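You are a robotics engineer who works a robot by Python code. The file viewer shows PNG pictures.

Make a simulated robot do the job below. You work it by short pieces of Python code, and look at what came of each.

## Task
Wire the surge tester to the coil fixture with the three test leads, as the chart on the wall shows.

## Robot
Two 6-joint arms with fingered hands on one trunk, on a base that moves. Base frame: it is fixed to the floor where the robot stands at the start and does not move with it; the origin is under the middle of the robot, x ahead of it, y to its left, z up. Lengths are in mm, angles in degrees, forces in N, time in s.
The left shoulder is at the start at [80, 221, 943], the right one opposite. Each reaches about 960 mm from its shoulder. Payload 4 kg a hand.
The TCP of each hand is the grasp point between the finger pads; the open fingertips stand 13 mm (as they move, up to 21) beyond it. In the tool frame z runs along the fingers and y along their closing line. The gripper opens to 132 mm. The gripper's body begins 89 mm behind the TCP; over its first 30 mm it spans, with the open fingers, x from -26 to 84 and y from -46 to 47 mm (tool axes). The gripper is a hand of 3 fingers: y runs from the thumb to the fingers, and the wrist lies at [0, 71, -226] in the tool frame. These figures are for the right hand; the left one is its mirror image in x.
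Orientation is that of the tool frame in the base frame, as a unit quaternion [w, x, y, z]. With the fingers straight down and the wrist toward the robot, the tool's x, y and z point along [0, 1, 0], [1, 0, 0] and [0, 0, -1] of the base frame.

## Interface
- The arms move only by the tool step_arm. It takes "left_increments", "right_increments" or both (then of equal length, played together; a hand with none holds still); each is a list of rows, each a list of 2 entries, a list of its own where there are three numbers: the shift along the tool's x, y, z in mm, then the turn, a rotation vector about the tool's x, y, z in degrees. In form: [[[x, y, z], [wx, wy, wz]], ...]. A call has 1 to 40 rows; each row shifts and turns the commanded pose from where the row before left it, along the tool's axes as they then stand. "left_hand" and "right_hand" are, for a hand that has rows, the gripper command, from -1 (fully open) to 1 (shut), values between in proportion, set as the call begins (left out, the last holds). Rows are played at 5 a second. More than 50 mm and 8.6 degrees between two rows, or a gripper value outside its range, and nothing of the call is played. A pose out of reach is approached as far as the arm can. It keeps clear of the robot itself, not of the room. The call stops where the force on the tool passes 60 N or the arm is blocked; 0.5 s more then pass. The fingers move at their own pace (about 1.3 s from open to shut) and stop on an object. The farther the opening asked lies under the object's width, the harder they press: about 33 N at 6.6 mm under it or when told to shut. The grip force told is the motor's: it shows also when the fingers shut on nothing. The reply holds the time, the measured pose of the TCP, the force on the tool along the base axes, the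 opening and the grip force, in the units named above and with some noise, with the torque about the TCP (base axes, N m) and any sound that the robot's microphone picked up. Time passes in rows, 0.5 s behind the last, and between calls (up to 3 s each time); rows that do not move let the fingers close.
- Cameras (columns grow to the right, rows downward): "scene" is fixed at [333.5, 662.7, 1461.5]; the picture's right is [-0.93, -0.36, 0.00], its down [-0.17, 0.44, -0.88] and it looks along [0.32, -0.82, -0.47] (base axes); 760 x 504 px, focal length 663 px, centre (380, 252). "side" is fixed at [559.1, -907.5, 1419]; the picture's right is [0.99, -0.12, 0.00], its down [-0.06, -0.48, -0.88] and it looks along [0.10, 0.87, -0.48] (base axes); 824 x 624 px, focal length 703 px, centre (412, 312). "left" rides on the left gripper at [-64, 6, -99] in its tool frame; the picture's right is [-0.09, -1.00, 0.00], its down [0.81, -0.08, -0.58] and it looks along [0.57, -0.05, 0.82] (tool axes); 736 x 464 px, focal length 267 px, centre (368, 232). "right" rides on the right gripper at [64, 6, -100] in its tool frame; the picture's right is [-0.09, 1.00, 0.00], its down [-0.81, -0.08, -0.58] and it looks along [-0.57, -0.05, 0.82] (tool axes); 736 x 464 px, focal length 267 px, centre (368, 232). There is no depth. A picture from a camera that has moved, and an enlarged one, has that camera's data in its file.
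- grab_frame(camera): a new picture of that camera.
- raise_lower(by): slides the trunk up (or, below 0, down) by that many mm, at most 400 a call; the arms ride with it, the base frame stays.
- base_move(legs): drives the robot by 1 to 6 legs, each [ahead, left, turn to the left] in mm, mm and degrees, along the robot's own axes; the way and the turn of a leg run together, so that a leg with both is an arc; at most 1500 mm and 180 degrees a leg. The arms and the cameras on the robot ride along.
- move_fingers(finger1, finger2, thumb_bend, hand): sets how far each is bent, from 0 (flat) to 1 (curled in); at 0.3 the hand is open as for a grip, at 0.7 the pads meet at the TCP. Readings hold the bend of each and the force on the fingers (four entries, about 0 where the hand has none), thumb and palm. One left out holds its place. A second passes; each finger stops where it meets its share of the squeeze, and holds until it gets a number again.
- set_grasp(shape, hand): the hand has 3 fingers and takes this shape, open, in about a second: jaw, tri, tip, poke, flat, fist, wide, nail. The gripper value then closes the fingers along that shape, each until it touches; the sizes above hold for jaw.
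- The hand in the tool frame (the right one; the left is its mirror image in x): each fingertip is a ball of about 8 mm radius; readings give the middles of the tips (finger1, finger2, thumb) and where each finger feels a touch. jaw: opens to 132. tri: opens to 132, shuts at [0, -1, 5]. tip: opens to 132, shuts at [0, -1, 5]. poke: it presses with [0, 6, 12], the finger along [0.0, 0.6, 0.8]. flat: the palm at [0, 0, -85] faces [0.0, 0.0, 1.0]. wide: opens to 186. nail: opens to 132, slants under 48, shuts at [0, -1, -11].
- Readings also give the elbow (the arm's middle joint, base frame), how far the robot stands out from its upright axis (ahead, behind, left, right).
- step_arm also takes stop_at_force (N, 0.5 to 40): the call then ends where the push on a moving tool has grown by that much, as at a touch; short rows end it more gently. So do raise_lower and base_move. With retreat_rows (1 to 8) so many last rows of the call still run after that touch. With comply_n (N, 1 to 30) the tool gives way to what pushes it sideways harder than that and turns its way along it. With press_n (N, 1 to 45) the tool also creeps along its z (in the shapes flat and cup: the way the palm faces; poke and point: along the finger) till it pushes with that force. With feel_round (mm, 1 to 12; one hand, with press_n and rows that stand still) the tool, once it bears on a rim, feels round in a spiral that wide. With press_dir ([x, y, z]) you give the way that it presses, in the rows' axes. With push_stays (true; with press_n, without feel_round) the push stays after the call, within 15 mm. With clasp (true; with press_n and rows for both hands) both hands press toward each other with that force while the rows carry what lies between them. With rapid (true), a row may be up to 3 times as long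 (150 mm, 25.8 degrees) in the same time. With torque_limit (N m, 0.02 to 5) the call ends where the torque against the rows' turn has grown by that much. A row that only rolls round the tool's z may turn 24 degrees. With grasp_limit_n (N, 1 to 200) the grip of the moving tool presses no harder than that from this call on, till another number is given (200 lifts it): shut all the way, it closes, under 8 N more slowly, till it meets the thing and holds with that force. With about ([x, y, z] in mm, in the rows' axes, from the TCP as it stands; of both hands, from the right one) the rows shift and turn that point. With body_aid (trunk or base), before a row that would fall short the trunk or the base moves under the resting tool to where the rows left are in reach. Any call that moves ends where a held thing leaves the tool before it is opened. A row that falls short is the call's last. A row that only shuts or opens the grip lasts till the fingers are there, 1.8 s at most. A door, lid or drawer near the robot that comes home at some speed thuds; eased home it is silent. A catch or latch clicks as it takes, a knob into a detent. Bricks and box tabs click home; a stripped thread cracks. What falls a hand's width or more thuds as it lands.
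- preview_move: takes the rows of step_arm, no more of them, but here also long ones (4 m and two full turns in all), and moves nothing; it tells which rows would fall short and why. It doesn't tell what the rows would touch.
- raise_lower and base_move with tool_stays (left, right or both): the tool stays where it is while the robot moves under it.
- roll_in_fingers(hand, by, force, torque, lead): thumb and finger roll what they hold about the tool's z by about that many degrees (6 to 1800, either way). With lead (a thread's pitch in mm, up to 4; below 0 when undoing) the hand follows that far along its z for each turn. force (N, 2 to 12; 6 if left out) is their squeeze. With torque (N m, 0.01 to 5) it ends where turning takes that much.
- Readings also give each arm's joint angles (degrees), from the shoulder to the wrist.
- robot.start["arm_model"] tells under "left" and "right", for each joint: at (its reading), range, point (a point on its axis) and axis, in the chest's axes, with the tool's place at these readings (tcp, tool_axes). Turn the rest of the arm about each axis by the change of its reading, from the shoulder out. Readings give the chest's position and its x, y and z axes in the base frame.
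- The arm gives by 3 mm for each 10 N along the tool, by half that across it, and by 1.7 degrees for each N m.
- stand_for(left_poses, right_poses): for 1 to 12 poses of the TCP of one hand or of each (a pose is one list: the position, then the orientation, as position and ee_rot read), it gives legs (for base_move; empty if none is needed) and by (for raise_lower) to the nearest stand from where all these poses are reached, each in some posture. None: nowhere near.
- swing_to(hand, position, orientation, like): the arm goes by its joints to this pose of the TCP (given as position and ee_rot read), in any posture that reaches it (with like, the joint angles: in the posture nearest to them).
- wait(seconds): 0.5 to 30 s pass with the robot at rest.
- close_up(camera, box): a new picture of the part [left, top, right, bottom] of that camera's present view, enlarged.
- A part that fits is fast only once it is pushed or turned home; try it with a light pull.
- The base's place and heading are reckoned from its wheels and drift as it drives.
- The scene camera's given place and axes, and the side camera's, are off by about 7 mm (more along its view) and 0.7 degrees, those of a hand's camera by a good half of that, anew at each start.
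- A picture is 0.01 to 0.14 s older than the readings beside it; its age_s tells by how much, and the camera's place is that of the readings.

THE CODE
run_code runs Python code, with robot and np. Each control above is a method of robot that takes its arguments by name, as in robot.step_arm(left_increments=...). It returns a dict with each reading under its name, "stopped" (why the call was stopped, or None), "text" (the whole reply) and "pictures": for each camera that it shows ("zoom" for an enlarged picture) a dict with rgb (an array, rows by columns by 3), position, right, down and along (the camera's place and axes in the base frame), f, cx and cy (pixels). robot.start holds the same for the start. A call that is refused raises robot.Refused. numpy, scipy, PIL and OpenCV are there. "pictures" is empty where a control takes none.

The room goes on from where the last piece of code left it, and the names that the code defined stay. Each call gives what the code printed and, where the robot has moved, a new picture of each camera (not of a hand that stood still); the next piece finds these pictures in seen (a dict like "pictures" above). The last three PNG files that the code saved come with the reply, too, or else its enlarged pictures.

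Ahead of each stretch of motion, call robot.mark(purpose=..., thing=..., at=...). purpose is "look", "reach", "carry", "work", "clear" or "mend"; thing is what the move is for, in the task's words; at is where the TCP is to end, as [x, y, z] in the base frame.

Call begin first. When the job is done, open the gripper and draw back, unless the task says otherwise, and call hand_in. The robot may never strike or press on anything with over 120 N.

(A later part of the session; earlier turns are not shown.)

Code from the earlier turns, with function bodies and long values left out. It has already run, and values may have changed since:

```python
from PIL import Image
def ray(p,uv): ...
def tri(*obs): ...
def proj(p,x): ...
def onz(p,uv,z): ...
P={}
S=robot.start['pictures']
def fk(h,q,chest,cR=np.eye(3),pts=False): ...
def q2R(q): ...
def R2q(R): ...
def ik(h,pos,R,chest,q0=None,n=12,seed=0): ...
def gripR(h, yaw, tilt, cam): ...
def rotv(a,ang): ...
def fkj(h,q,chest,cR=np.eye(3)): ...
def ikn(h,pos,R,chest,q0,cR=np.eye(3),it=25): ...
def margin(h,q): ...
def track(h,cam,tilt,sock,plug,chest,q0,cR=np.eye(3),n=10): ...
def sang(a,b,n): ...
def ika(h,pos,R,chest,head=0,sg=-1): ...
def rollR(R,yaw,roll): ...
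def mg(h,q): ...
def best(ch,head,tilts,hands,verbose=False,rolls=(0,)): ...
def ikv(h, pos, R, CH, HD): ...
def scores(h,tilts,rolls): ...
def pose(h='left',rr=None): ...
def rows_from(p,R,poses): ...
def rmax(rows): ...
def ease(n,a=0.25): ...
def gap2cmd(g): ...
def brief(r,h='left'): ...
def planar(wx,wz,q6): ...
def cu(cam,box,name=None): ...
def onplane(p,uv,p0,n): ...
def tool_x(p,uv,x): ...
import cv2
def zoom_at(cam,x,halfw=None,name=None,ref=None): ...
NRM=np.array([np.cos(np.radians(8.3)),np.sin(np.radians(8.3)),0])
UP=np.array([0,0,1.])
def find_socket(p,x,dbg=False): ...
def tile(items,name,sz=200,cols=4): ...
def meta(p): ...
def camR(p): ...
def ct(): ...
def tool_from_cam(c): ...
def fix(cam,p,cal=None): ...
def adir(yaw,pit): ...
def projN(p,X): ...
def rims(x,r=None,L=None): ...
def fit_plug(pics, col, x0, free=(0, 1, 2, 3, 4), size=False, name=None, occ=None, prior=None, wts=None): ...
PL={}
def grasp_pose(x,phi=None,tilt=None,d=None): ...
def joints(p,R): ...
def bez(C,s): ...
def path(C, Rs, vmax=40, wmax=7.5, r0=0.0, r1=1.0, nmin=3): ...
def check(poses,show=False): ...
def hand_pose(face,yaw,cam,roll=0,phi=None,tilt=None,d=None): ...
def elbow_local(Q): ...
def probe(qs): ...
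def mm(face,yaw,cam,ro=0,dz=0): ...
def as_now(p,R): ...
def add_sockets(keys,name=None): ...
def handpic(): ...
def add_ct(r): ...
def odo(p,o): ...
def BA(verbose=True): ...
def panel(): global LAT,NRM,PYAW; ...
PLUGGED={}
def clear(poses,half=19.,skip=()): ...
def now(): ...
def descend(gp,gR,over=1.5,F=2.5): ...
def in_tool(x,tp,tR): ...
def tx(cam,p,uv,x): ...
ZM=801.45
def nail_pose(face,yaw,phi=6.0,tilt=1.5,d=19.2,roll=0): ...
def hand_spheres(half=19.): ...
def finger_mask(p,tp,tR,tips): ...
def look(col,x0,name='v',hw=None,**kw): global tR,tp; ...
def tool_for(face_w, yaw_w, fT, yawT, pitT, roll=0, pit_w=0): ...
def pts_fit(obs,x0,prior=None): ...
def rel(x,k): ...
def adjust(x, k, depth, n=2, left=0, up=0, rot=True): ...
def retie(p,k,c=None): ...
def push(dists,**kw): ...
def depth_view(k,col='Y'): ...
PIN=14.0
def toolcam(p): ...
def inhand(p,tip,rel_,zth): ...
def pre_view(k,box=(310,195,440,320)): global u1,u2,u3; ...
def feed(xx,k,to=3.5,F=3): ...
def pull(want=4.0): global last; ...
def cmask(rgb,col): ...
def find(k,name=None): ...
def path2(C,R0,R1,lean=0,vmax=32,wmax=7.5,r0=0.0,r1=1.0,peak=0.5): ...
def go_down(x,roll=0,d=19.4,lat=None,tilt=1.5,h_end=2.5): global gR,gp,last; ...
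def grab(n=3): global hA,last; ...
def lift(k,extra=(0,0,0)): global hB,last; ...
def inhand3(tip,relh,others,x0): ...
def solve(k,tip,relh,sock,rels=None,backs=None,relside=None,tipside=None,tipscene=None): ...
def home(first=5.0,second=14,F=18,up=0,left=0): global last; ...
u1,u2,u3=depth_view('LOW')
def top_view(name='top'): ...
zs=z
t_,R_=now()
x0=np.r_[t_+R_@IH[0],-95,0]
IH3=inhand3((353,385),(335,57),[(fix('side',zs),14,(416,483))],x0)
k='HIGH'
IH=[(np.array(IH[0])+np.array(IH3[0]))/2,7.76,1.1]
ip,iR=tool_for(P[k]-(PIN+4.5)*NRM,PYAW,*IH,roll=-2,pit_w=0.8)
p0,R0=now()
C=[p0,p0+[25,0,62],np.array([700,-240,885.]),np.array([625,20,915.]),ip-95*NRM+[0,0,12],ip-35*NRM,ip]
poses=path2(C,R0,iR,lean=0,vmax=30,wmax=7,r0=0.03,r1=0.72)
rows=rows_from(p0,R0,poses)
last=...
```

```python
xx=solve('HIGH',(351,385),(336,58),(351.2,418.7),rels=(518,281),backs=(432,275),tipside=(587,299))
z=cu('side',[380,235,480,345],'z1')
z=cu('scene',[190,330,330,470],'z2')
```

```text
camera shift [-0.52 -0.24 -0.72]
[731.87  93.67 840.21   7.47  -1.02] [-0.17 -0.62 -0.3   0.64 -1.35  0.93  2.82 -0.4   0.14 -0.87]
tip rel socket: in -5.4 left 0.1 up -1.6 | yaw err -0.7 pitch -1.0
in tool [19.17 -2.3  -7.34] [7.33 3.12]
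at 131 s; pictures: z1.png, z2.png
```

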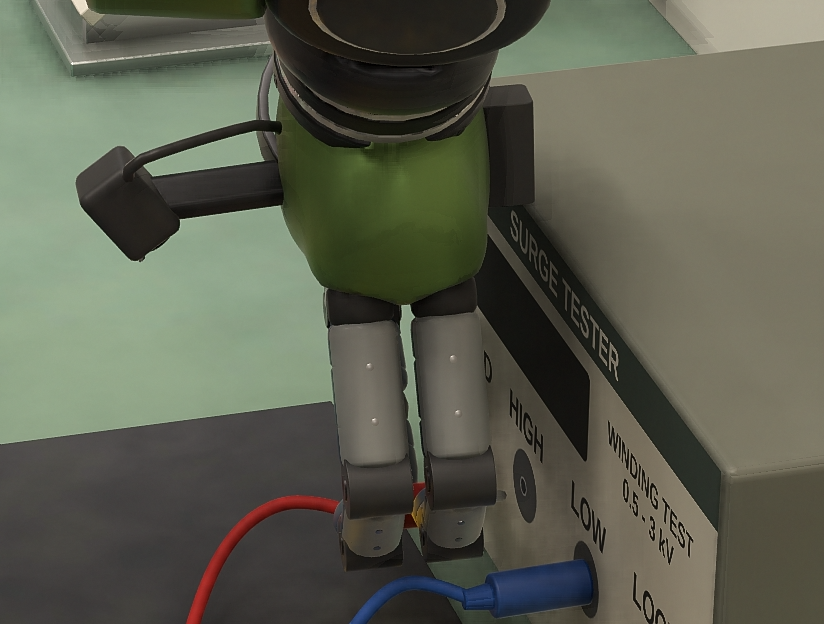

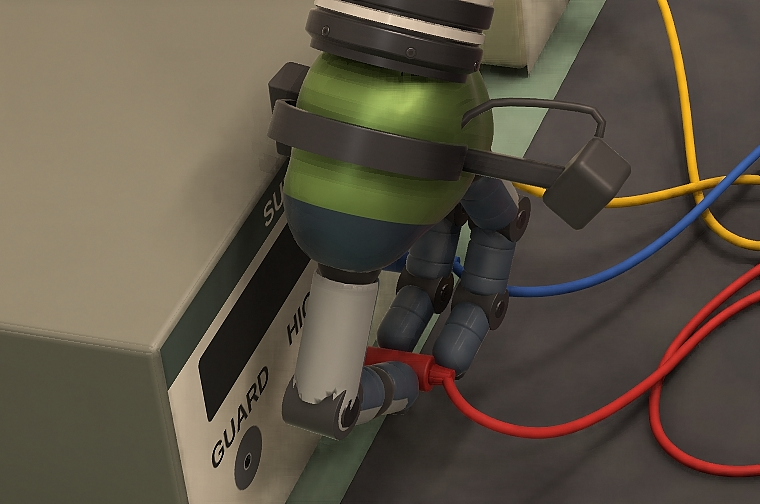

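```python
print('socket in side',proj(fix('side',u3),P['HIGH']),find_socket(fix('side',u3),P['HIGH']), 'LOW relief end',proj(fix('side',u3),P['LOW']-36*NRM))
xx=solve('HIGH',(351,385),(336,58),(351.2,418.7),rels=(518,281),tipside=(587,299))
def overlay(x,pics,name):
    a=adir(x[3],x[4]);n=np.cross(UP,a);n/=np.linalg.norm(n);u=np.cross(a,n);ims=[]
    for q in pics:
        im=q['rgb'].copy()
        for s,r in [(14,.3),(12,2),(0,6.5),(-28,6.5),(-36,2.9)]:
            pts=np.array([proj(q,x[:3]+s*a+r*(np.cos(t)*n+np.sin(t)*u)) for t in np.linspace(0,2*np.pi,40)])
            cv2.polylines(im,[np.round((pts-.5)*16).astype(np.int32)],False,(0,255,0),1,cv2.LINE_AA,4)
        ims.append(im)
    for i,im in enumerate(ims): Image.fromarray(im).save(f'{name}{i}.png')
overlay(xx,[retie(u1,'HIGH',(351.2,418.7)),fix('scene',u2),fix('side',u3)],'o')
```

```text
socket in side [622.89 283.04] [622.46 282.97] LOW relief end [501.42 510.12]
camera shift [-0.52 -0.24 -0.72]
[731.67  93.61 840.35   7.43  -1.1 ] [-0.43 -0.76 -0.43  0.34 -0.77  0.53 -0.44 -1.09]
tip rel socket: in -5.6 left 0.1 up -1.5 | yaw err -0.8 pitch -1.1
in tool [18.99 -2.23 -7.49] [7.29 3.2 ]
camera shift [-0.52 -0.24 -0.72]
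at 131 s; pictures: o0.png, o1.png, o2.png
```

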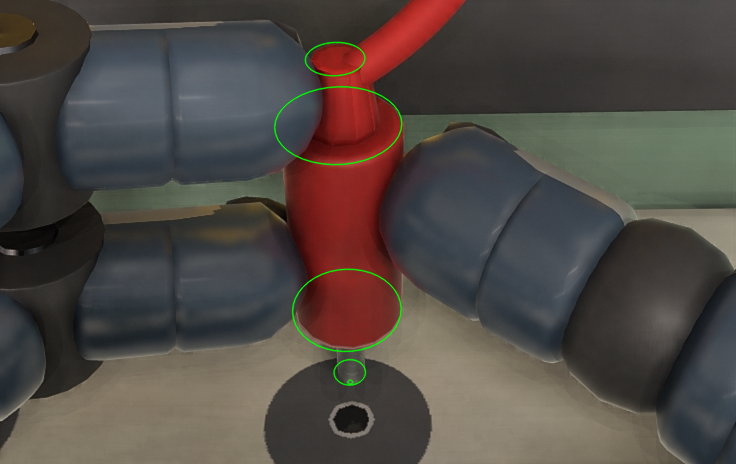

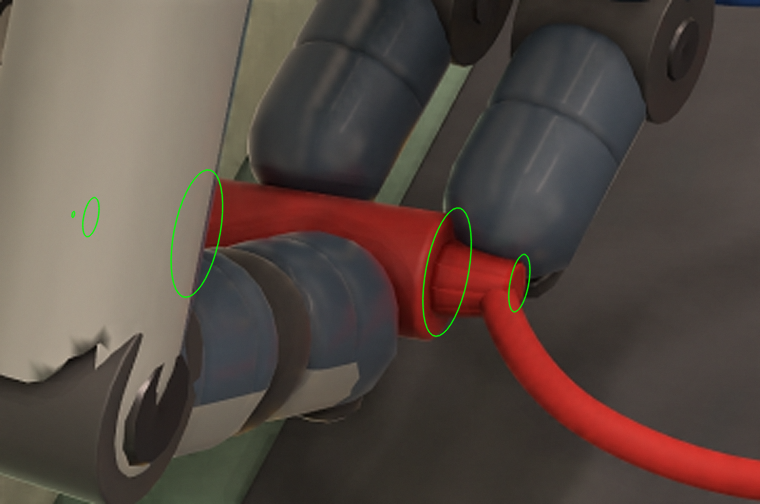

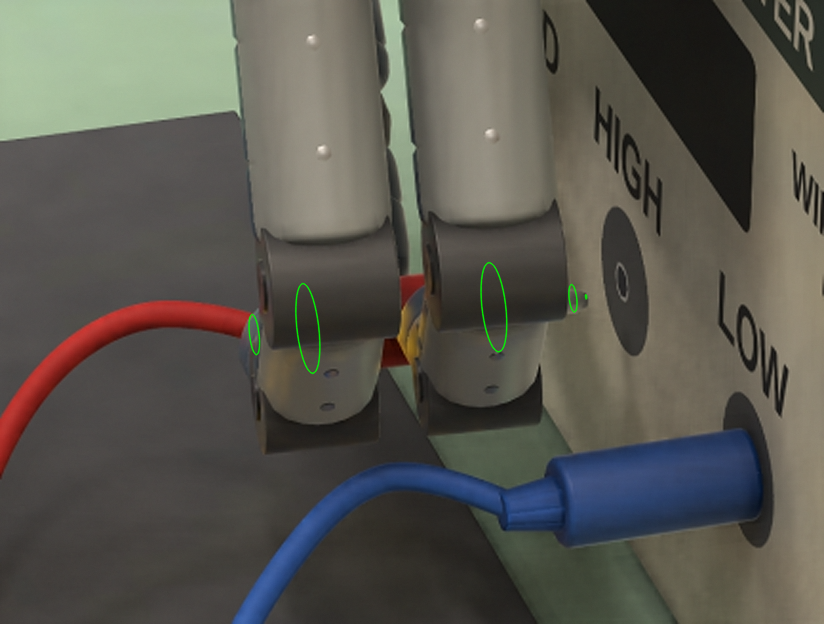

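```python
rows,ps=adjust(xx,'HIGH',-1.8)
last=robot.step_arm(left_increments=rows,stop_at_force=3);brief(last);add_ct(last);print(now()[0],ps[-1][0])
pre_view('HIGH')
```

```text
t 131.8 stopped None
  position [715.8, 90.8, 834.4]
  ee_rot [0.015, 0.999, 0.008, 0.03]
  contact_force [0.1, -0.2, -0.5]
  wrist_torque [-0.02, 0.0, 0.03]
  finger_gap 7.9
  grip_force 5.6
  finger forces [2.5, 2.1, 0.0, 0.0, 4.3, 0.0]
  fingertips [[-11.8, 11.2, -11.4], [11.7, 12.0, -11.6], [0.3, -12.7, -11.5]]
  joint angles [13.2, -9.9, 0.0, 96.9, -38.4, -89.6, -80.1]
  chest [245.0, -118.0, 1493.6] [241.3, -118.3, -19.8]
  > left joints allow a turn about the tool's z of: [80.0, -50.0]
[716.26  90.73 834.23] [716.22  91.3  832.53]
socket [351.57 384.01] [353.35 378.82]
at 132 s; pictures: scene, left, side, u1.png, u2.png, u3.png
```

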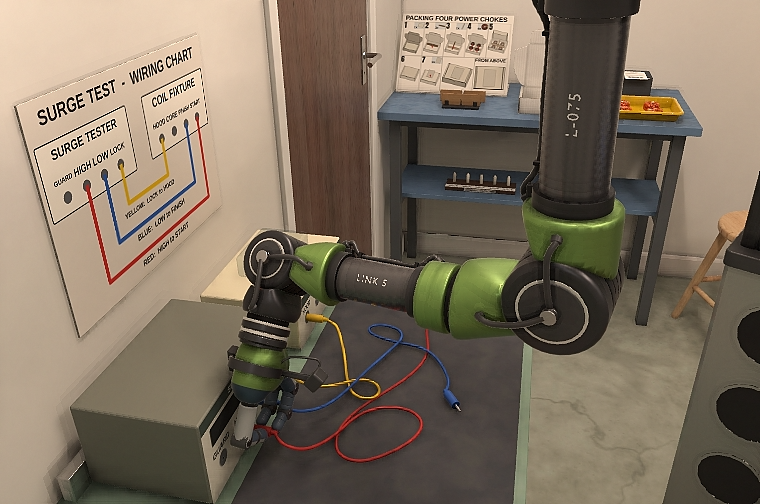

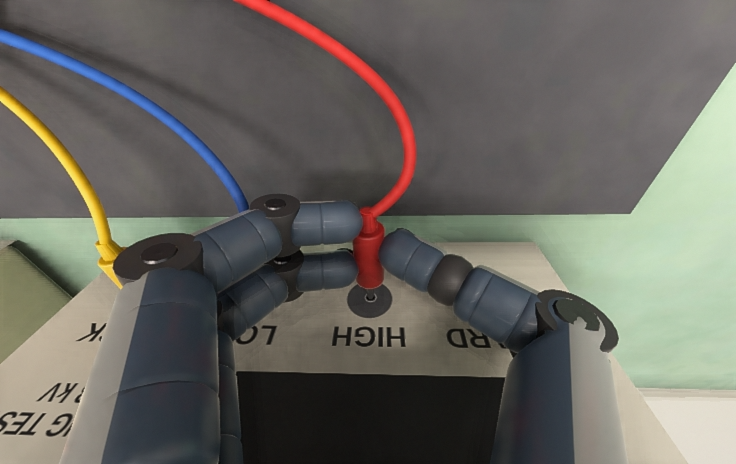

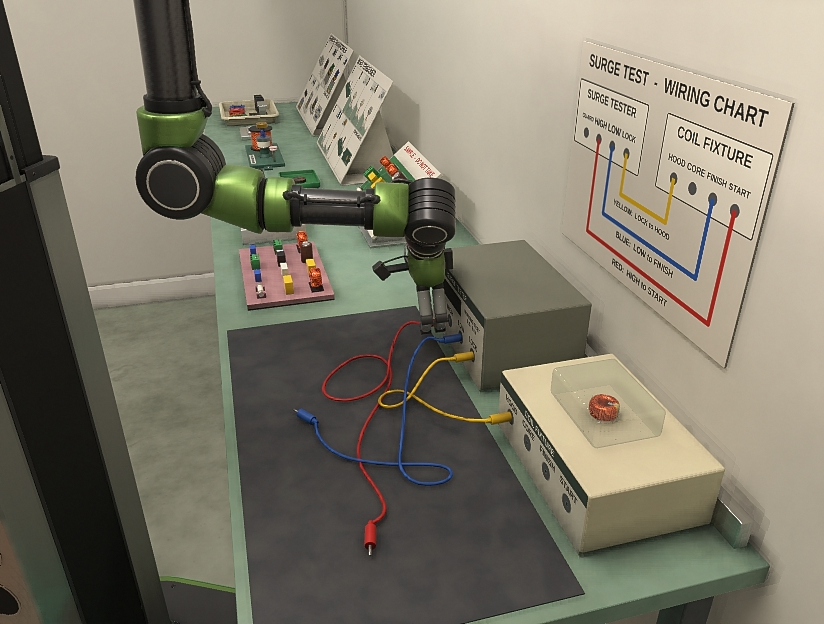

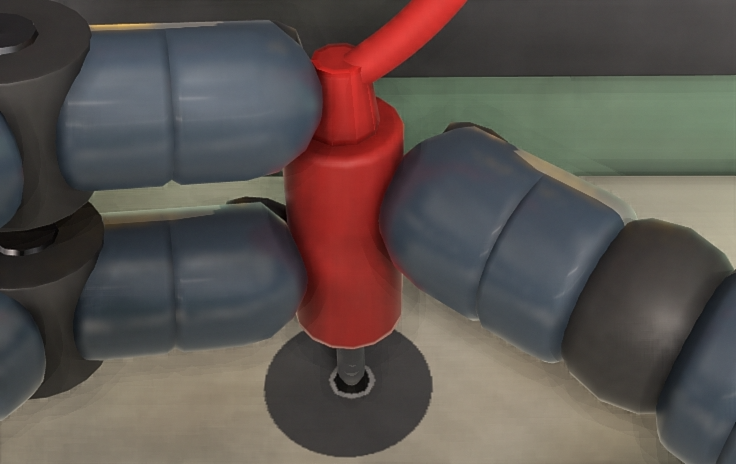

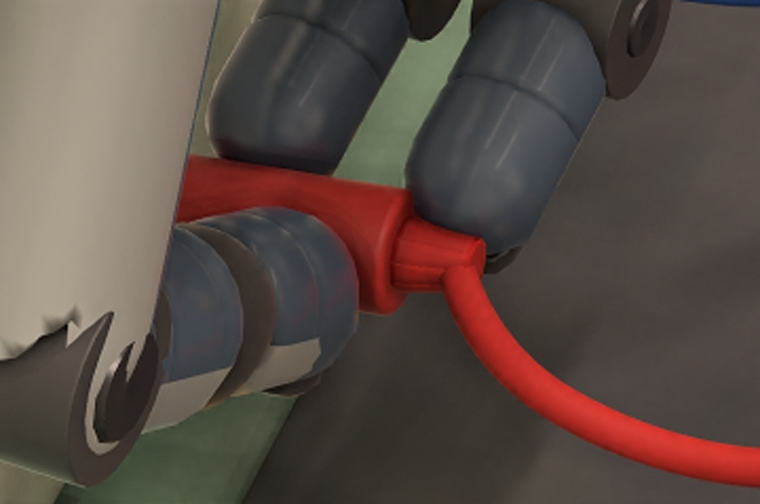

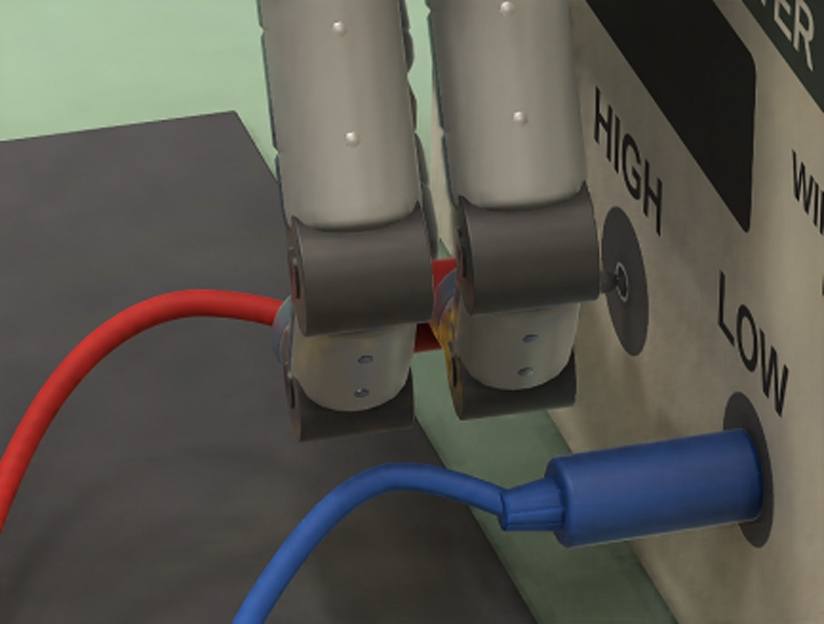

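```python
xx=solve('HIGH',(351,385),(336,58),(352.6,381.3),rels=(477,256),tipside=(618,281))
z=zoom_at('left',P['HIGH'],halfw=18,name='z1',ref=fix('left',handpic()))
```

```text
camera shift [-0.2   0.07 -0.25]
[736.2   93.76 842.49   8.19   0.21] [-0.44 -0.68 -0.6   1.16  0.07  1.35 -0.65 -0.97]
tip rel socket: in -1.1 left -0.2 up 1.0 | yaw err 0.0 pitch 0.2
in tool [19.99 -2.58 -7.34] [7.34 2.95]
at 132 s; pictures: z1.png
```

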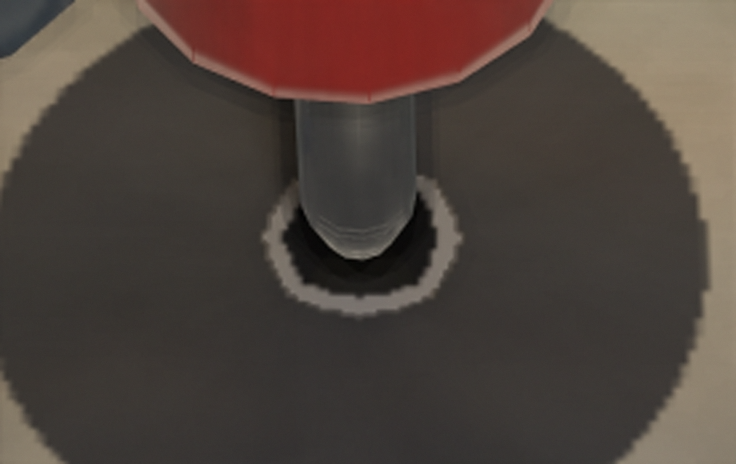

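```python
k='HIGH'
rows,ps=adjust(xx,k,-0.9,n=1,up=0.1);p0,R0=now();pe,Re=ps[-1]
ps+=[(pe+s*NRM,Re) for s in (1,2.1,3.3,4.5)]
robot.mark(purpose='work',thing='red test lead',at=(pe+15*NRM).tolist())
last=robot.step_arm(left_increments=rows_from(p0,R0,ps),stop_at_force=3);brief(last);print(now()[0])
u1,u2,u3=depth_view(k)
```

```text
t 133.1 stopped None
  position [720.7, 92.0, 834.1]
  ee_rot [0.015, 0.999, 0.008, 0.03]
  contact_force [-1.4, 0.1, 0.6]
  wrist_torque [0.01, -0.01, 0.01]
  finger_gap 7.5
  grip_force 6.0
  finger forces [3.3, 1.9, 0.0, 0.0, 4.5, 0.0]
  fingertips [[-11.8, 11.2, -11.4], [11.7, 12.0, -11.6], [0.3, -12.7, -11.5]]
  joint angles [13.4, -9.3, 0.0, 96.3, -38.4, -89.5, -80.2]
  chest [244.7, -118.0, 1493.6] [241.2, -118.3, -19.8]
  > left joints allow a turn about the tool's z of: [80.0, -50.0]
[721.41  92.07 834.17]
relief end when home: scene [463.05 265.14] per mm [10.4   1.65] side [284.6  329.58]
at 133 s; pictures: scene, left, side, u1.png, u2.png, u3.png
```

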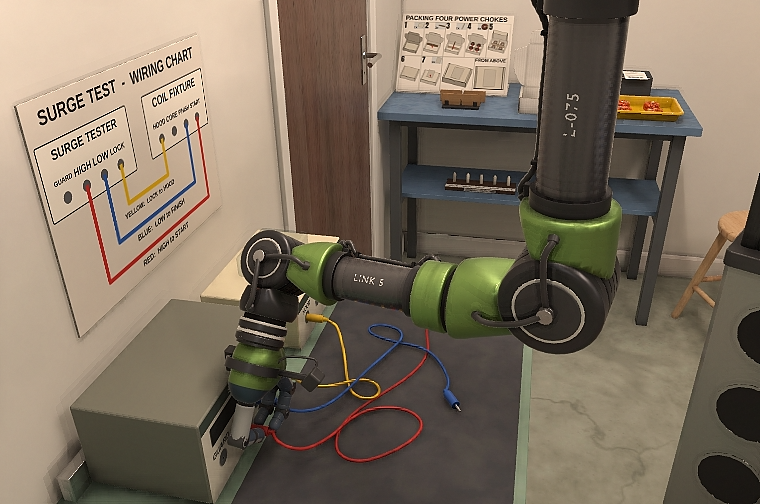

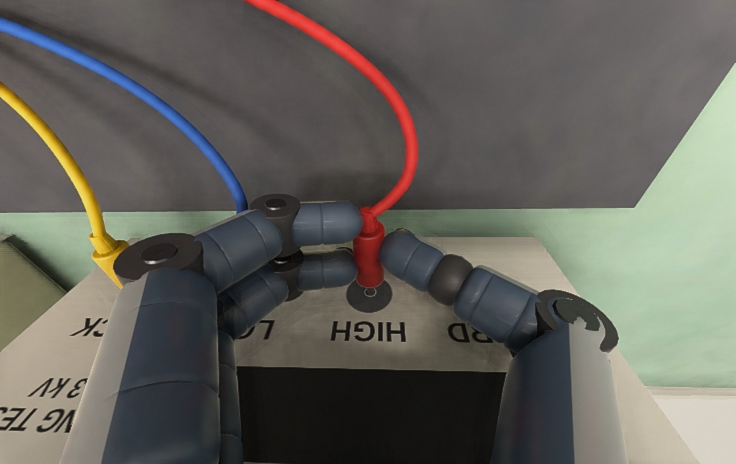

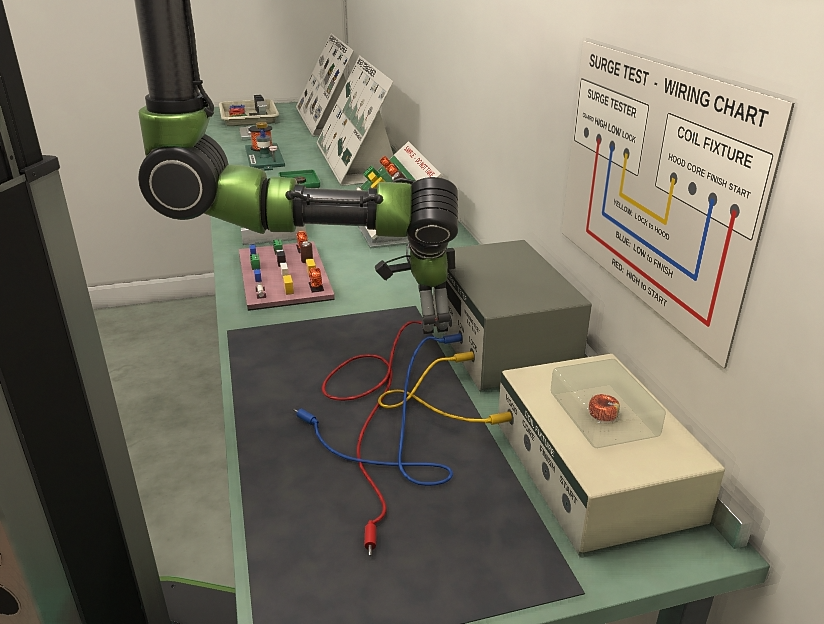

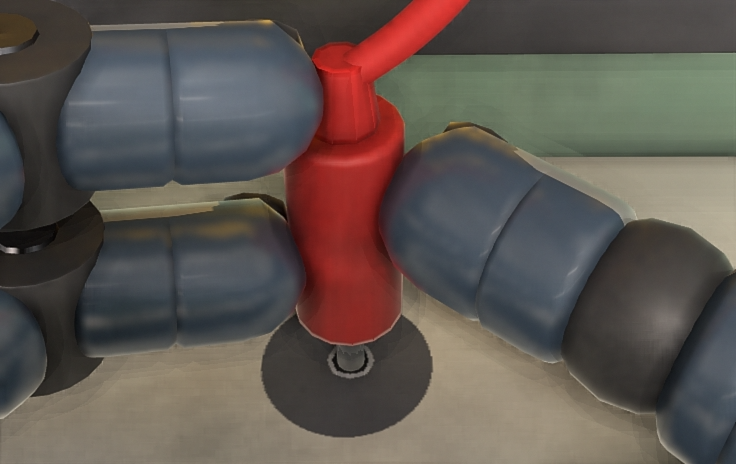

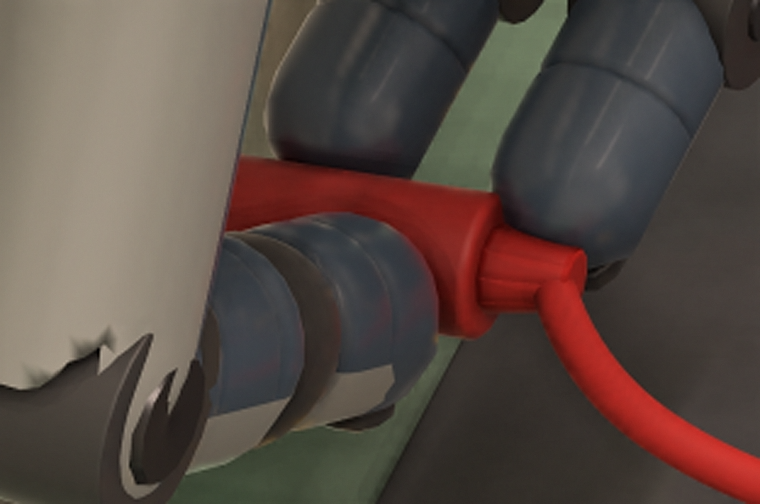

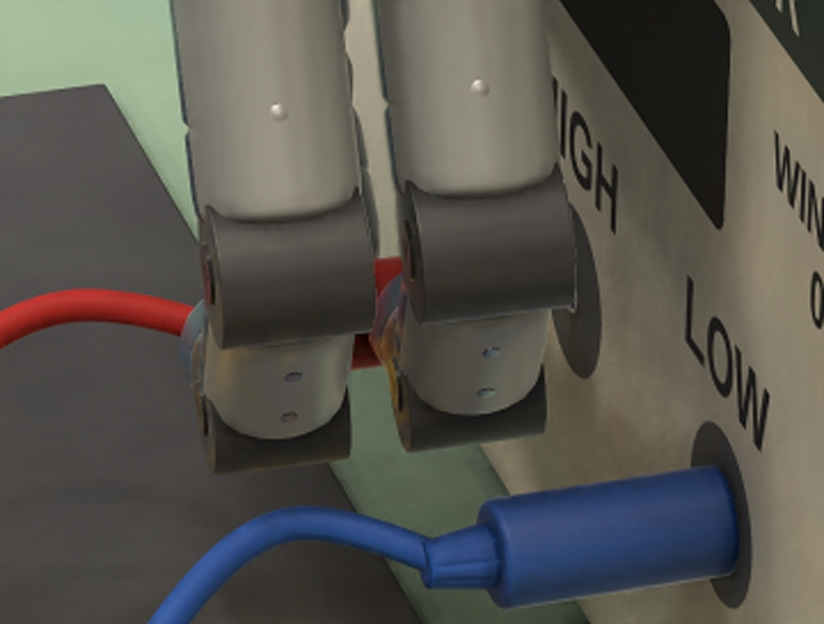

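```python
home(first=4.5,second=14,F=18,up=-0.5)
u1,u2,u3=depth_view(k)
```

```text
None [723.4, 92.8, 834.7] [-2.9, -0.7, 2.4]
t 136.3 stopped None
  position [732.5, 94.2, 833.0]
  ee_rot [0.012, 1.0, 0.007, 0.026]
  contact_force [-15.2, -2.8, 3.6]
  wrist_torque [0.04, -0.13, -0.01]
  finger_gap 7.0
  grip_force 15.9
  finger forces [11.0, 7.3, 0.0, 0.1, 12.8, 0.0]
  fingertips [[-11.8, 11.2, -11.4], [11.7, 12.0, -11.6], [-0.6, -11.4, -14.4]]
  joint angles [14.1, -6.9, 0.0, 93.7, -38.5, -89.2, -81.0]
  chest [241.3, -119.2, 1494.1] [241.1, -118.3, -19.8]
  > left joints allow a turn about the tool's z of: [80.0, -50.0]
  > heard: snap
[733.07  94.   833.3 ]
relief end when home: scene [463.05 265.14] per mm [10.4   1.65] side [284.6  329.58]
at 136 s; pictures: scene, left, side, u1.png, u2.png, u3.png
```

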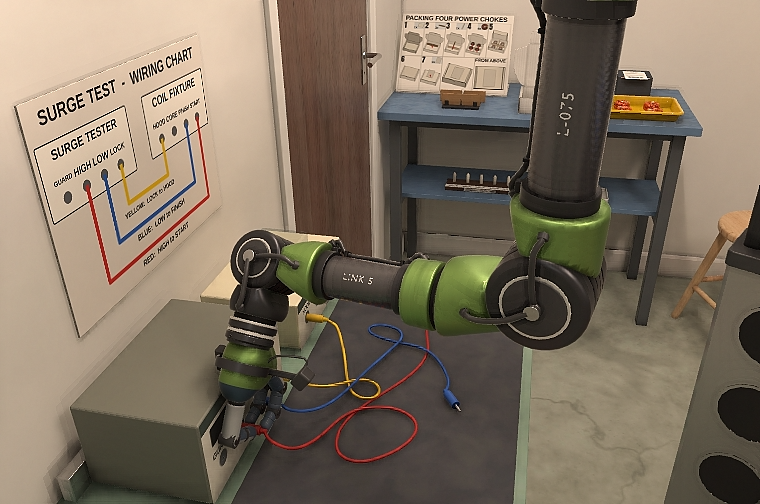

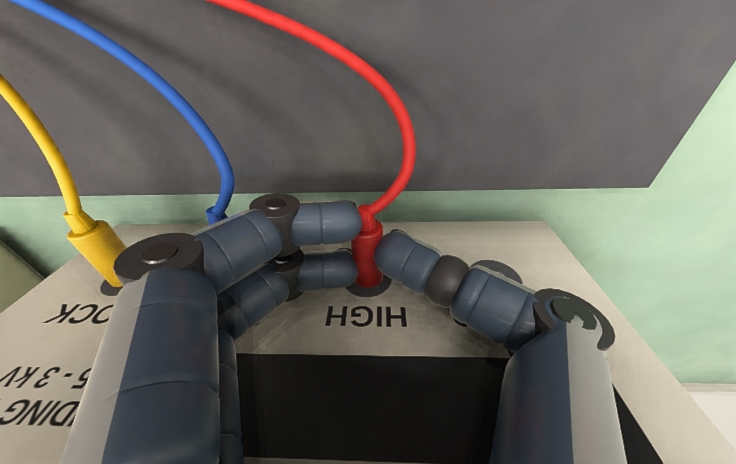

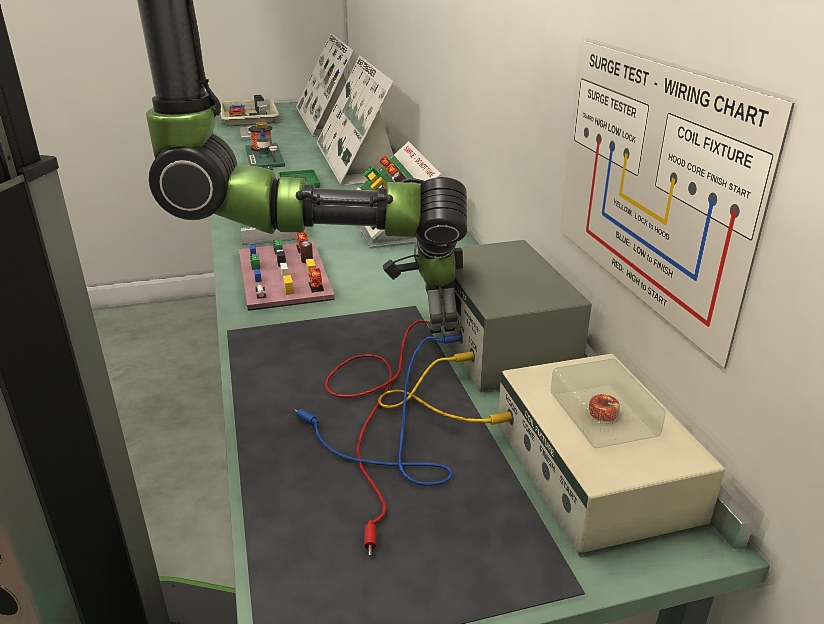

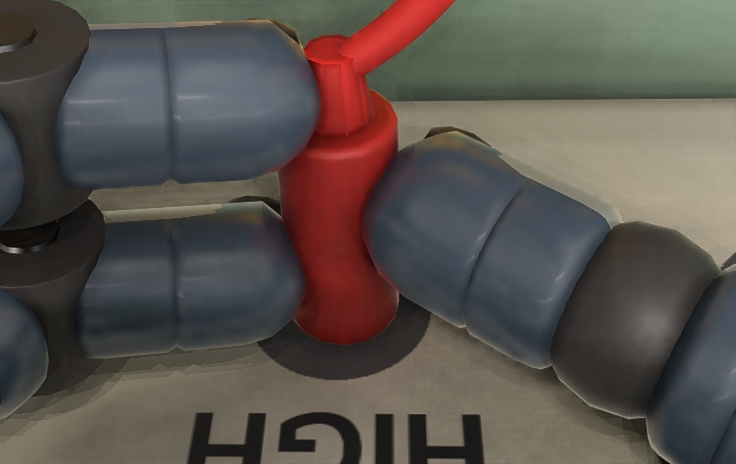

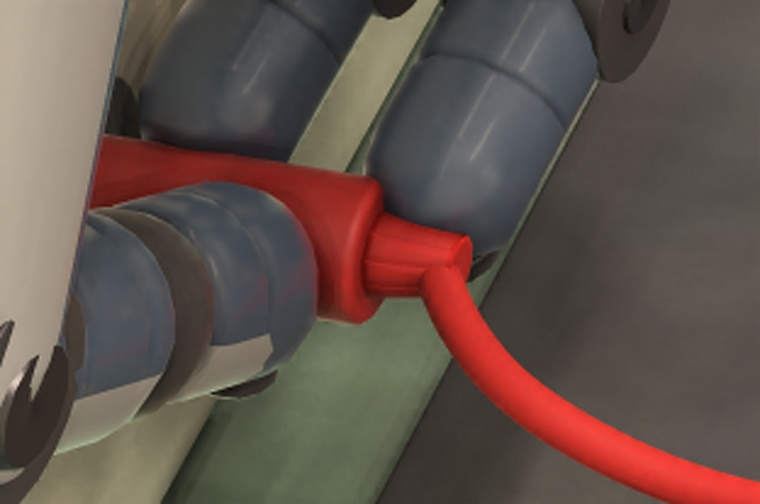

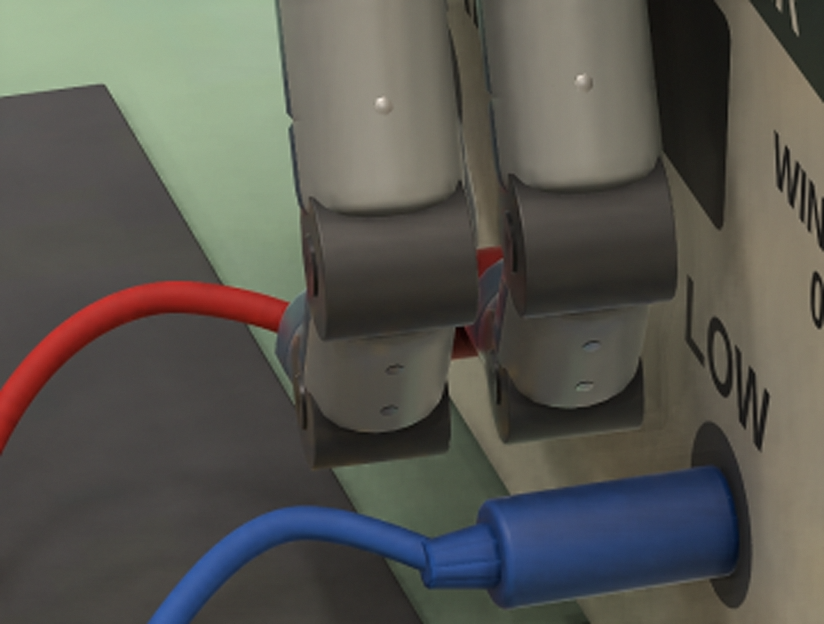

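```python
last=push([-2,-4,-6,-7.5,-8.5,-9.3,-9.3,-9.3],stop_at_force=20);brief(last)
u1,u2,u3=depth_view(k)
```

```text
t 138.1 stopped None
  position [731.0, 94.4, 834.7]
  ee_rot [0.014, 0.999, 0.007, 0.028]
  contact_force [2.6, 0.2, -0.5]
  wrist_torque [0.01, -0.01, 0.03]
  finger_gap 7.0
  grip_force 15.7
  finger forces [6.9, 6.5, 0.0, 0.0, 11.8, 0.1]
  fingertips [[-11.8, 11.2, -11.4], [11.7, 12.0, -11.6], [-0.6, -11.4, -14.4]]
  joint angles [13.9, -7.7, 0.0, 94.8, -38.4, -89.3, -80.8]
  chest [245.3, -119.4, 1493.8] [241.4, -118.3, -19.8]
  > left joints allow a turn about the tool's z of: [80.0, -50.0]
relief end when home: scene [463.05 265.14] per mm [10.4   1.65] side [284.6  329.58]
at 138 s; pictures: scene, right, side, u1.png, u2.png, u3.png
```

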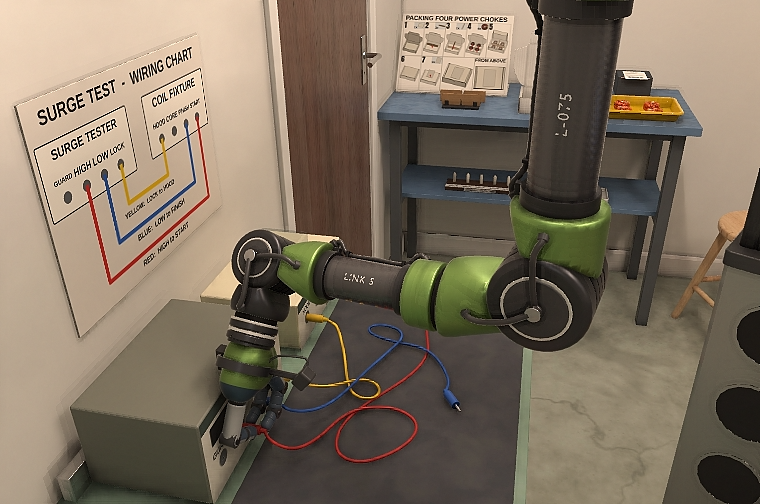

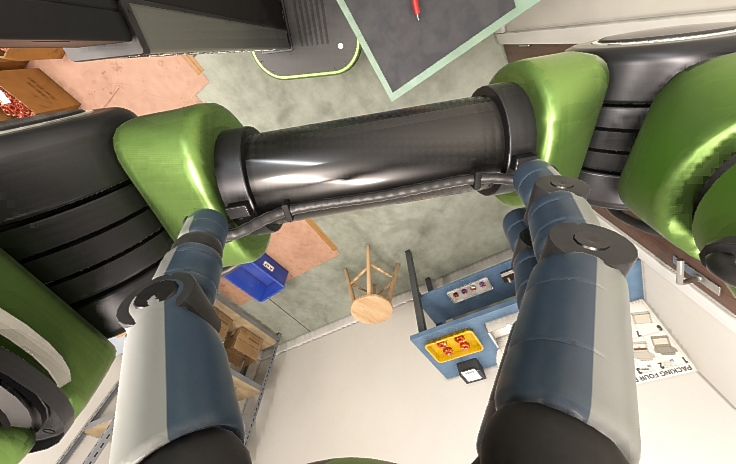

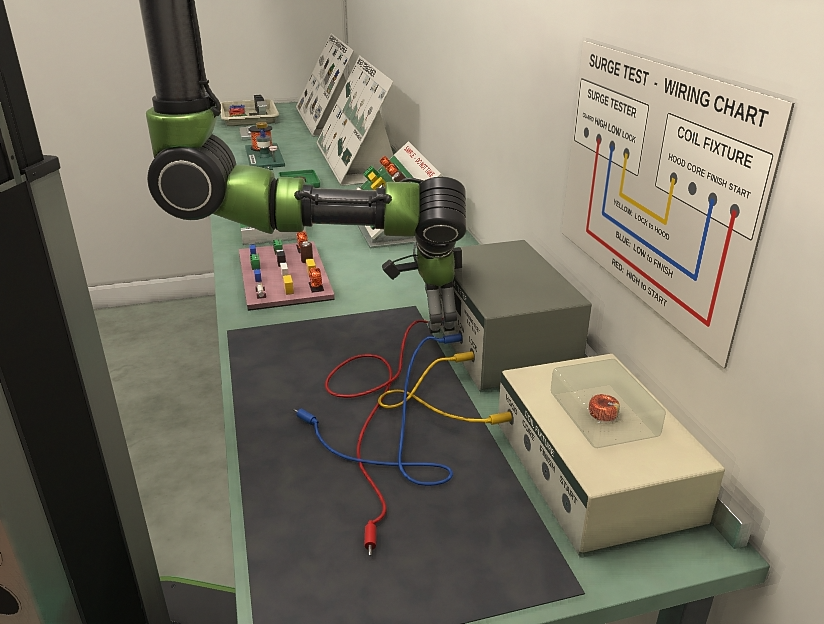

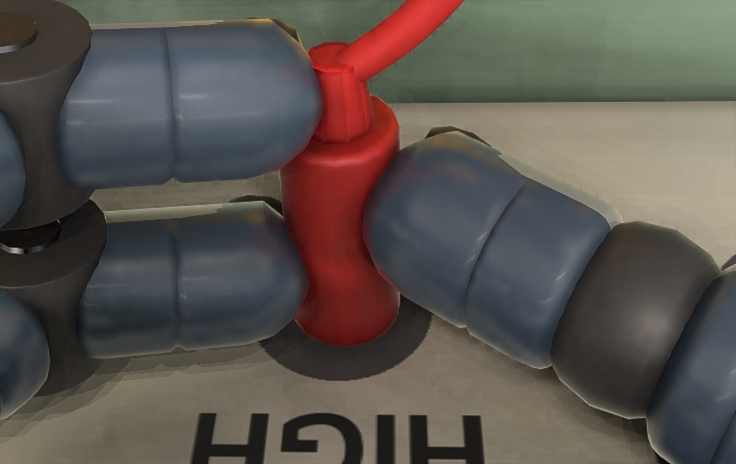

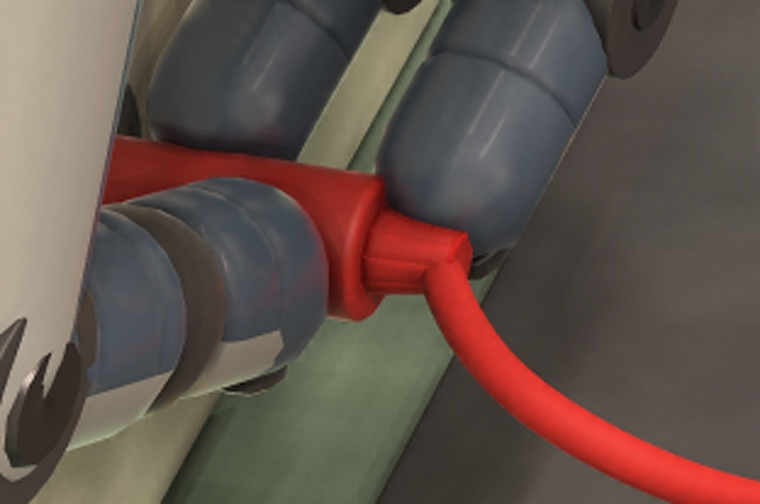

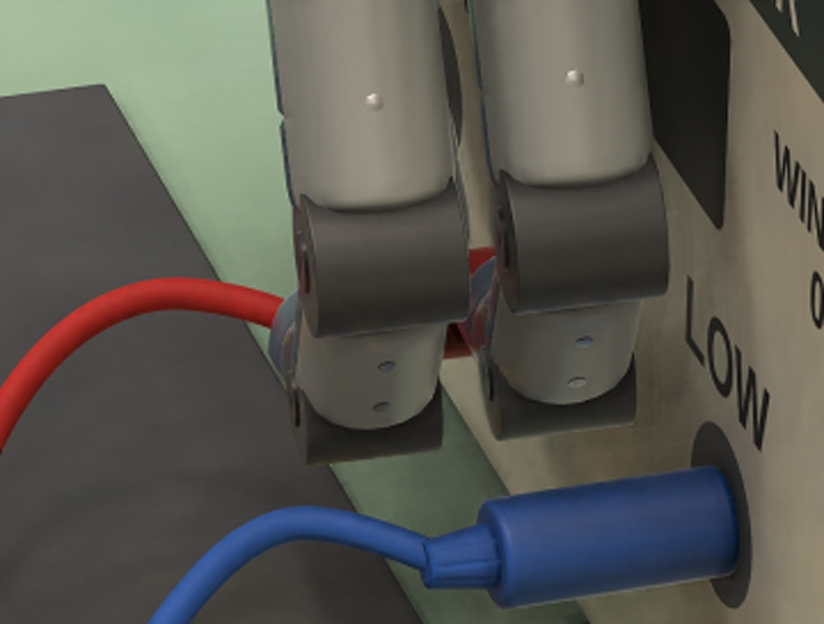

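```python
last=push([-1.1,-1.1,-1.1],stop_at_force=4);print(last['left_position'],last['left_contact_force'],last['stopped'],[l for l in last['text'].split('\n') if 'heard' in l])
PLold=dict(PL)
find('B1');print(PL['B1'],PLold['B1'])
top_view()
u2=zoom_at('scene',P[k]-28*NRM,halfw=26,name='u2',ref=fix('scene',S['scene']))
```

```text
[730.8, 94.4, 834.9] [5.7, 0.0, -1.8] None []
B1 [503.49 -82.04 808.59 134.93  -0.29] 0.21354402769561484 [97, 103]
[503.49 -82.04 808.59 134.93  -0.29] [503.53 -82.   808.53 134.94  -0.28]
at 139 s; pictures: scene, side, top.png, u2.png
```

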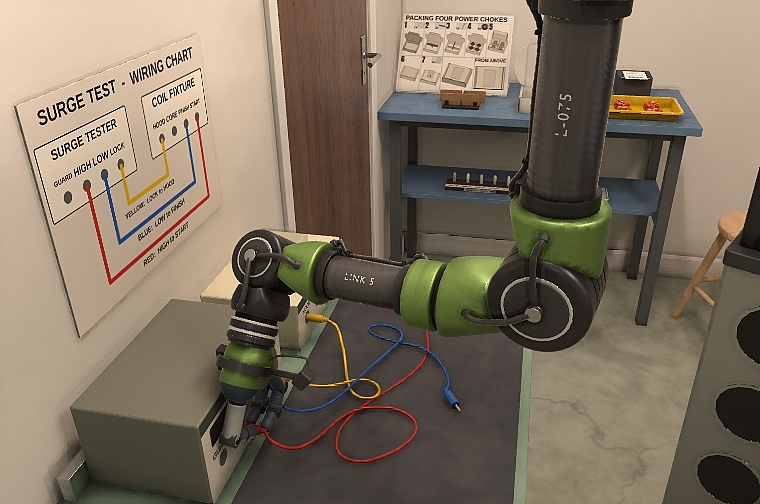

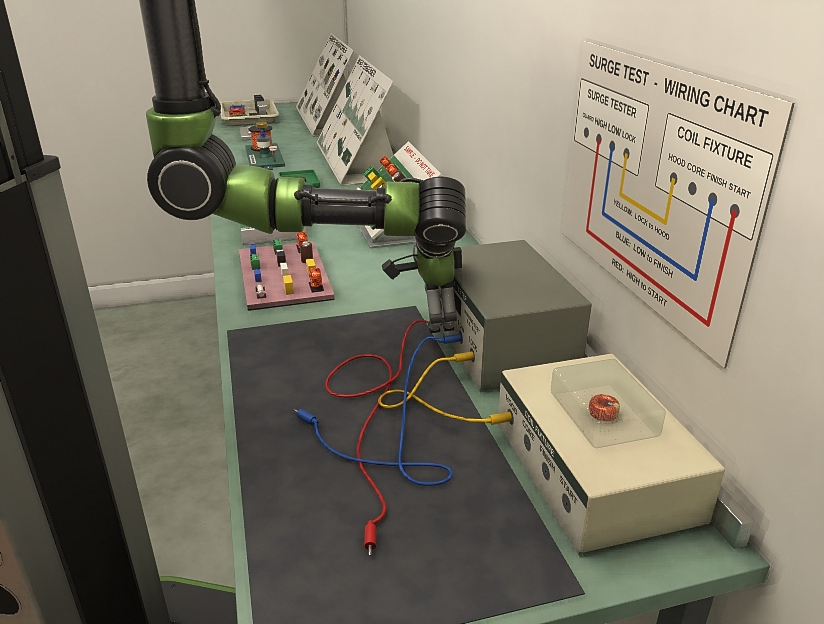

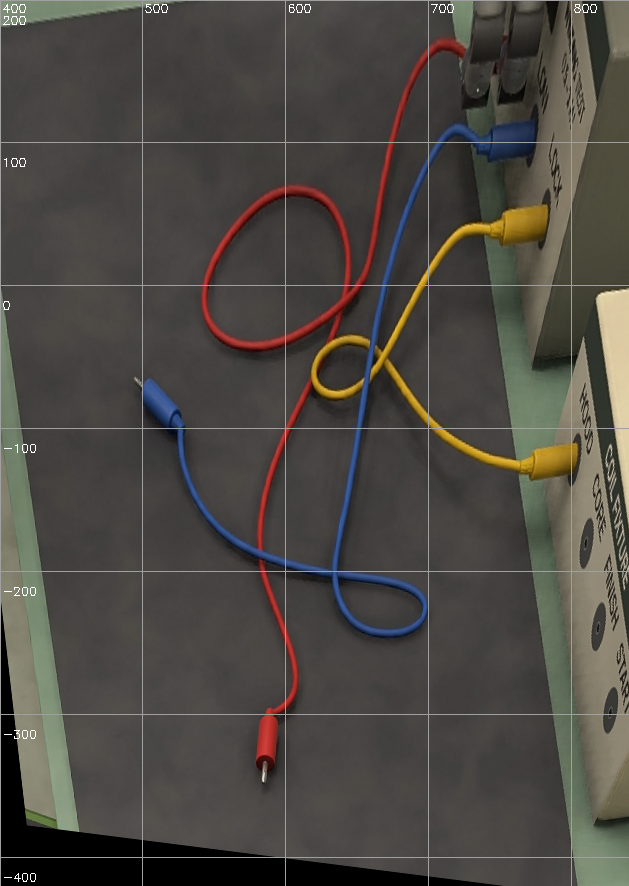

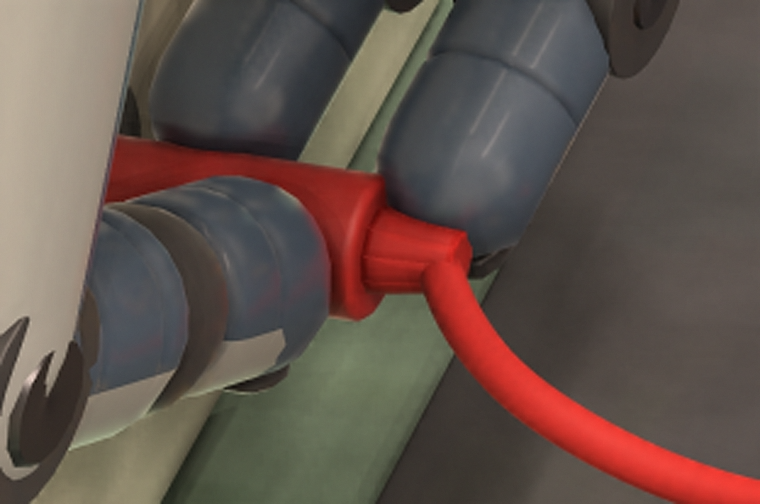

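```python
PLUGGED['HIGH']='R'
gp,gR=nail_pose(np.r_[PL['B1'][:2],ZM+6.5],PL['B1'][3],tilt=2.5,d=19.8)
p0,R0=now();p0=p0+1.5*NRM;end=gp+[0,0,22]
for lean in (-10,-13,-16):
    C=[p0,p0+[0,0,50]-2*NRM,p0-50*NRM+[0,0,75],np.array([560,-10,915.]),end+[0,0,55],end]
    poses=path2(C,R0,gR,lean=lean,vmax=30,wmax=7.5,r0=0.2,r1=0.95,peak=0.55)
    print(lean);check(poses,lean==-13);clear(poses,19.5)
```

```text
-10
n 26 margin -10 max step [ 2.  2.  4.  5.  5. 11.] end [-14. -23. 105.  37. -97.  73.] min|q6| 90
clearance {'mat': (24.5, 25), 'tester': (1.8, 0), 'fixture': (160.0, 0), 'hood': (202.5, 0), 'LOCK': (54.4, 0), 'HOOD': (179.5, 25), 'LOW': (7.9, 0), 'HIGH': (4.3, 0)}
-13
n 27 margin -6 max step [ 3.  2.  4.  5.  5. 11.] end [-14. -23. 105.  37. -97.  73.] min|q6| 90
[732.44  94.17 839.09] [ 14.  -8.  95. -38. -90. -81.]
[729.85  93.56 850.88] [ 14.  -8.  98. -38. -91. -83.]
[720.43  90.15 866.93] [ 13. -10. 102. -38. -94. -84.]
[706.28  83.32 878.75] [ 12. -12. 106. -38. -98. -82.]
[694.35  76.57 885.03] [  11.  -12.  108.  -37. -102.  -77.]
[682.56  69.21 889.49] [  11.  -13.  110.  -35. -106.  -72.]
[671.14  61.51 892.66] [  10.  -15.  111.  -32. -110.  -66.]
[660.    53.51 894.89] [  10.  -16.  113.  -29. -113.  -60.]
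[649.08  45.23 896.39] [   9.  -17.  114.  -26. -116.  -52.]
[638.37  36.69 897.25] [   8.  -19.  116.  -22. -118.  -45.]
[627.83  27.9  897.56] [   6.  -20.  117.  -18. -119.  -36.]
[617.49  18.88 897.33] [   5.  -22.  118.  -14. -120.  -27.]
[607.35   9.65 896.6 ] [   2.  -23.  119.  -10. -121.  -17.]
[597.43   0.24 895.36] [  -0.  -24.  119.   -5. -121.   -7.]
[587.76  -9.32 893.61] [  -3.  -25.  120.   -1. -121.    4.]
[578.4  -18.97 891.33] [  -6.  -25.  120.    4. -120.   14.]
[569.38 -28.68 888.49] [  -8.  -25.  119.    9. -120.   25.]
[560.74 -38.38 885.06] [ -10.  -25.  118.   13. -118.   34.]
[552.55 -48.02 880.97] [ -12.  -25.  117.   18. -116.   43.]
[544.84 -57.55 876.14] [ -13.  -25.  116.   22. -114.   51.]
[537.67 -66.88 870.41] [ -14.  -24.  115.   26. -112.   58.]
[531.14 -75.91 863.53] [ -14.  -24.  113.   29. -109.   64.]
[525.55 -84.16 855.4 ] [ -14.  -24.  111.   33. -105.   69.]
[521.41 -90.74 846.4 ] [ -14.  -24.  109.   35. -102.   72.]
[518.94 -95.   837.44] [-13. -23. 108.  37. -99.  74.]
[517.66 -97.39 826.84] [-14. -23. 106.  37. -97.  73.]
[517.56 -97.6  822.69] [-14. -23. 105.  37. -97.  73.]
clearance {'mat': (24.5, 26), 'tester': (1.8, 0), 'fixture': (160.0, 0), 'hood': (202.4, 0), 'LOCK': (54.3, 0), 'HOOD': (179.5, 26), 'LOW': (7.7, 0), 'HIGH': (4.2, 0)}
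-16
n 27 margin -3 max step [ 3.  2.  4.  4.  4. 11.] end [-14. -23. 105.  37. -97.  73.] min|q6| 90
clearance {'mat': (24.5, 26), 'tester': (1.8, 0), 'fixture': (160.0, 0), 'hood': (202.4, 0), 'LOCK': (54.3, 0), 'HOOD': (179.5, 26), 'LOW': (7.7, 0), 'HIGH': (4.2, 0)}
at 139 s; pictures: none, as the robot has not moved
```

```python
print(robot.start['arm_model']['left'].keys() if isinstance(robot.start['arm_model']['left'],dict) else '')
def marg(poses):
    Q=[joints(p,R) for p,R in poses]
    return -99 if any(q is None for q in Q) else min(mg('left',q) for q in Q)
for H in (870,890):
  for lean in (-16,-20,-24):
    for r0,r1,peak in [(0.18,0.9,0.5),(0.2,0.95,0.55),(0.18,0.8,0.55)]:
        C=[p0,p0+[0,0,48]-2*NRM,p0-45*NRM+[0,0,55],np.array([570,0,H]),end+[0,0,45],end]
        poses=path2(C,R0,gR,lean=lean,vmax=30,wmax=7.5,r0=r0,r1=r1,peak=peak)
        print(H,lean,r0,r1,peak,len(poses),round(marg(poses),1))
```

```text
dict_keys(['at', 'range', 'point', 'axis', 'slides', 'tcp', 'tool_axes'])
870 -16 0.18 0.9 0.5 26 -0.3
870 -16 0.2 0.95 0.55 26 1.0
870 -16 0.18 0.8 0.55 27 -1.2
870 -20 0.18 0.9 0.5 27 3.6
870 -20 0.2 0.95 0.55 27 5.4
870 -20 0.18 0.8 0.55 27 2.0
870 -24 0.18 0.9 0.5 27 6.7
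870 -24 0.2 0.95 0.55 27 8.4
870 -24 0.18 0.8 0.55 28 4.3
890 -16 0.18 0.9 0.5 26 -1.4
890 -16 0.2 0.95 0.55 26 -0.1
890 -16 0.18 0.8 0.55 27 -2.3
890 -20 0.18 0.9 0.5 27 2.6
890 -20 0.2 0.95 0.55 27 4.4
890 -20 0.18 0.8 0.55 28 1.0
890 -24 0.18 0.9 0.5 27 5.8
890 -24 0.2 0.95 0.55 27 7.6
890 -24 0.18 0.8 0.55 28 3.4
at 139 s; pictures: none, as the robot has not moved
```

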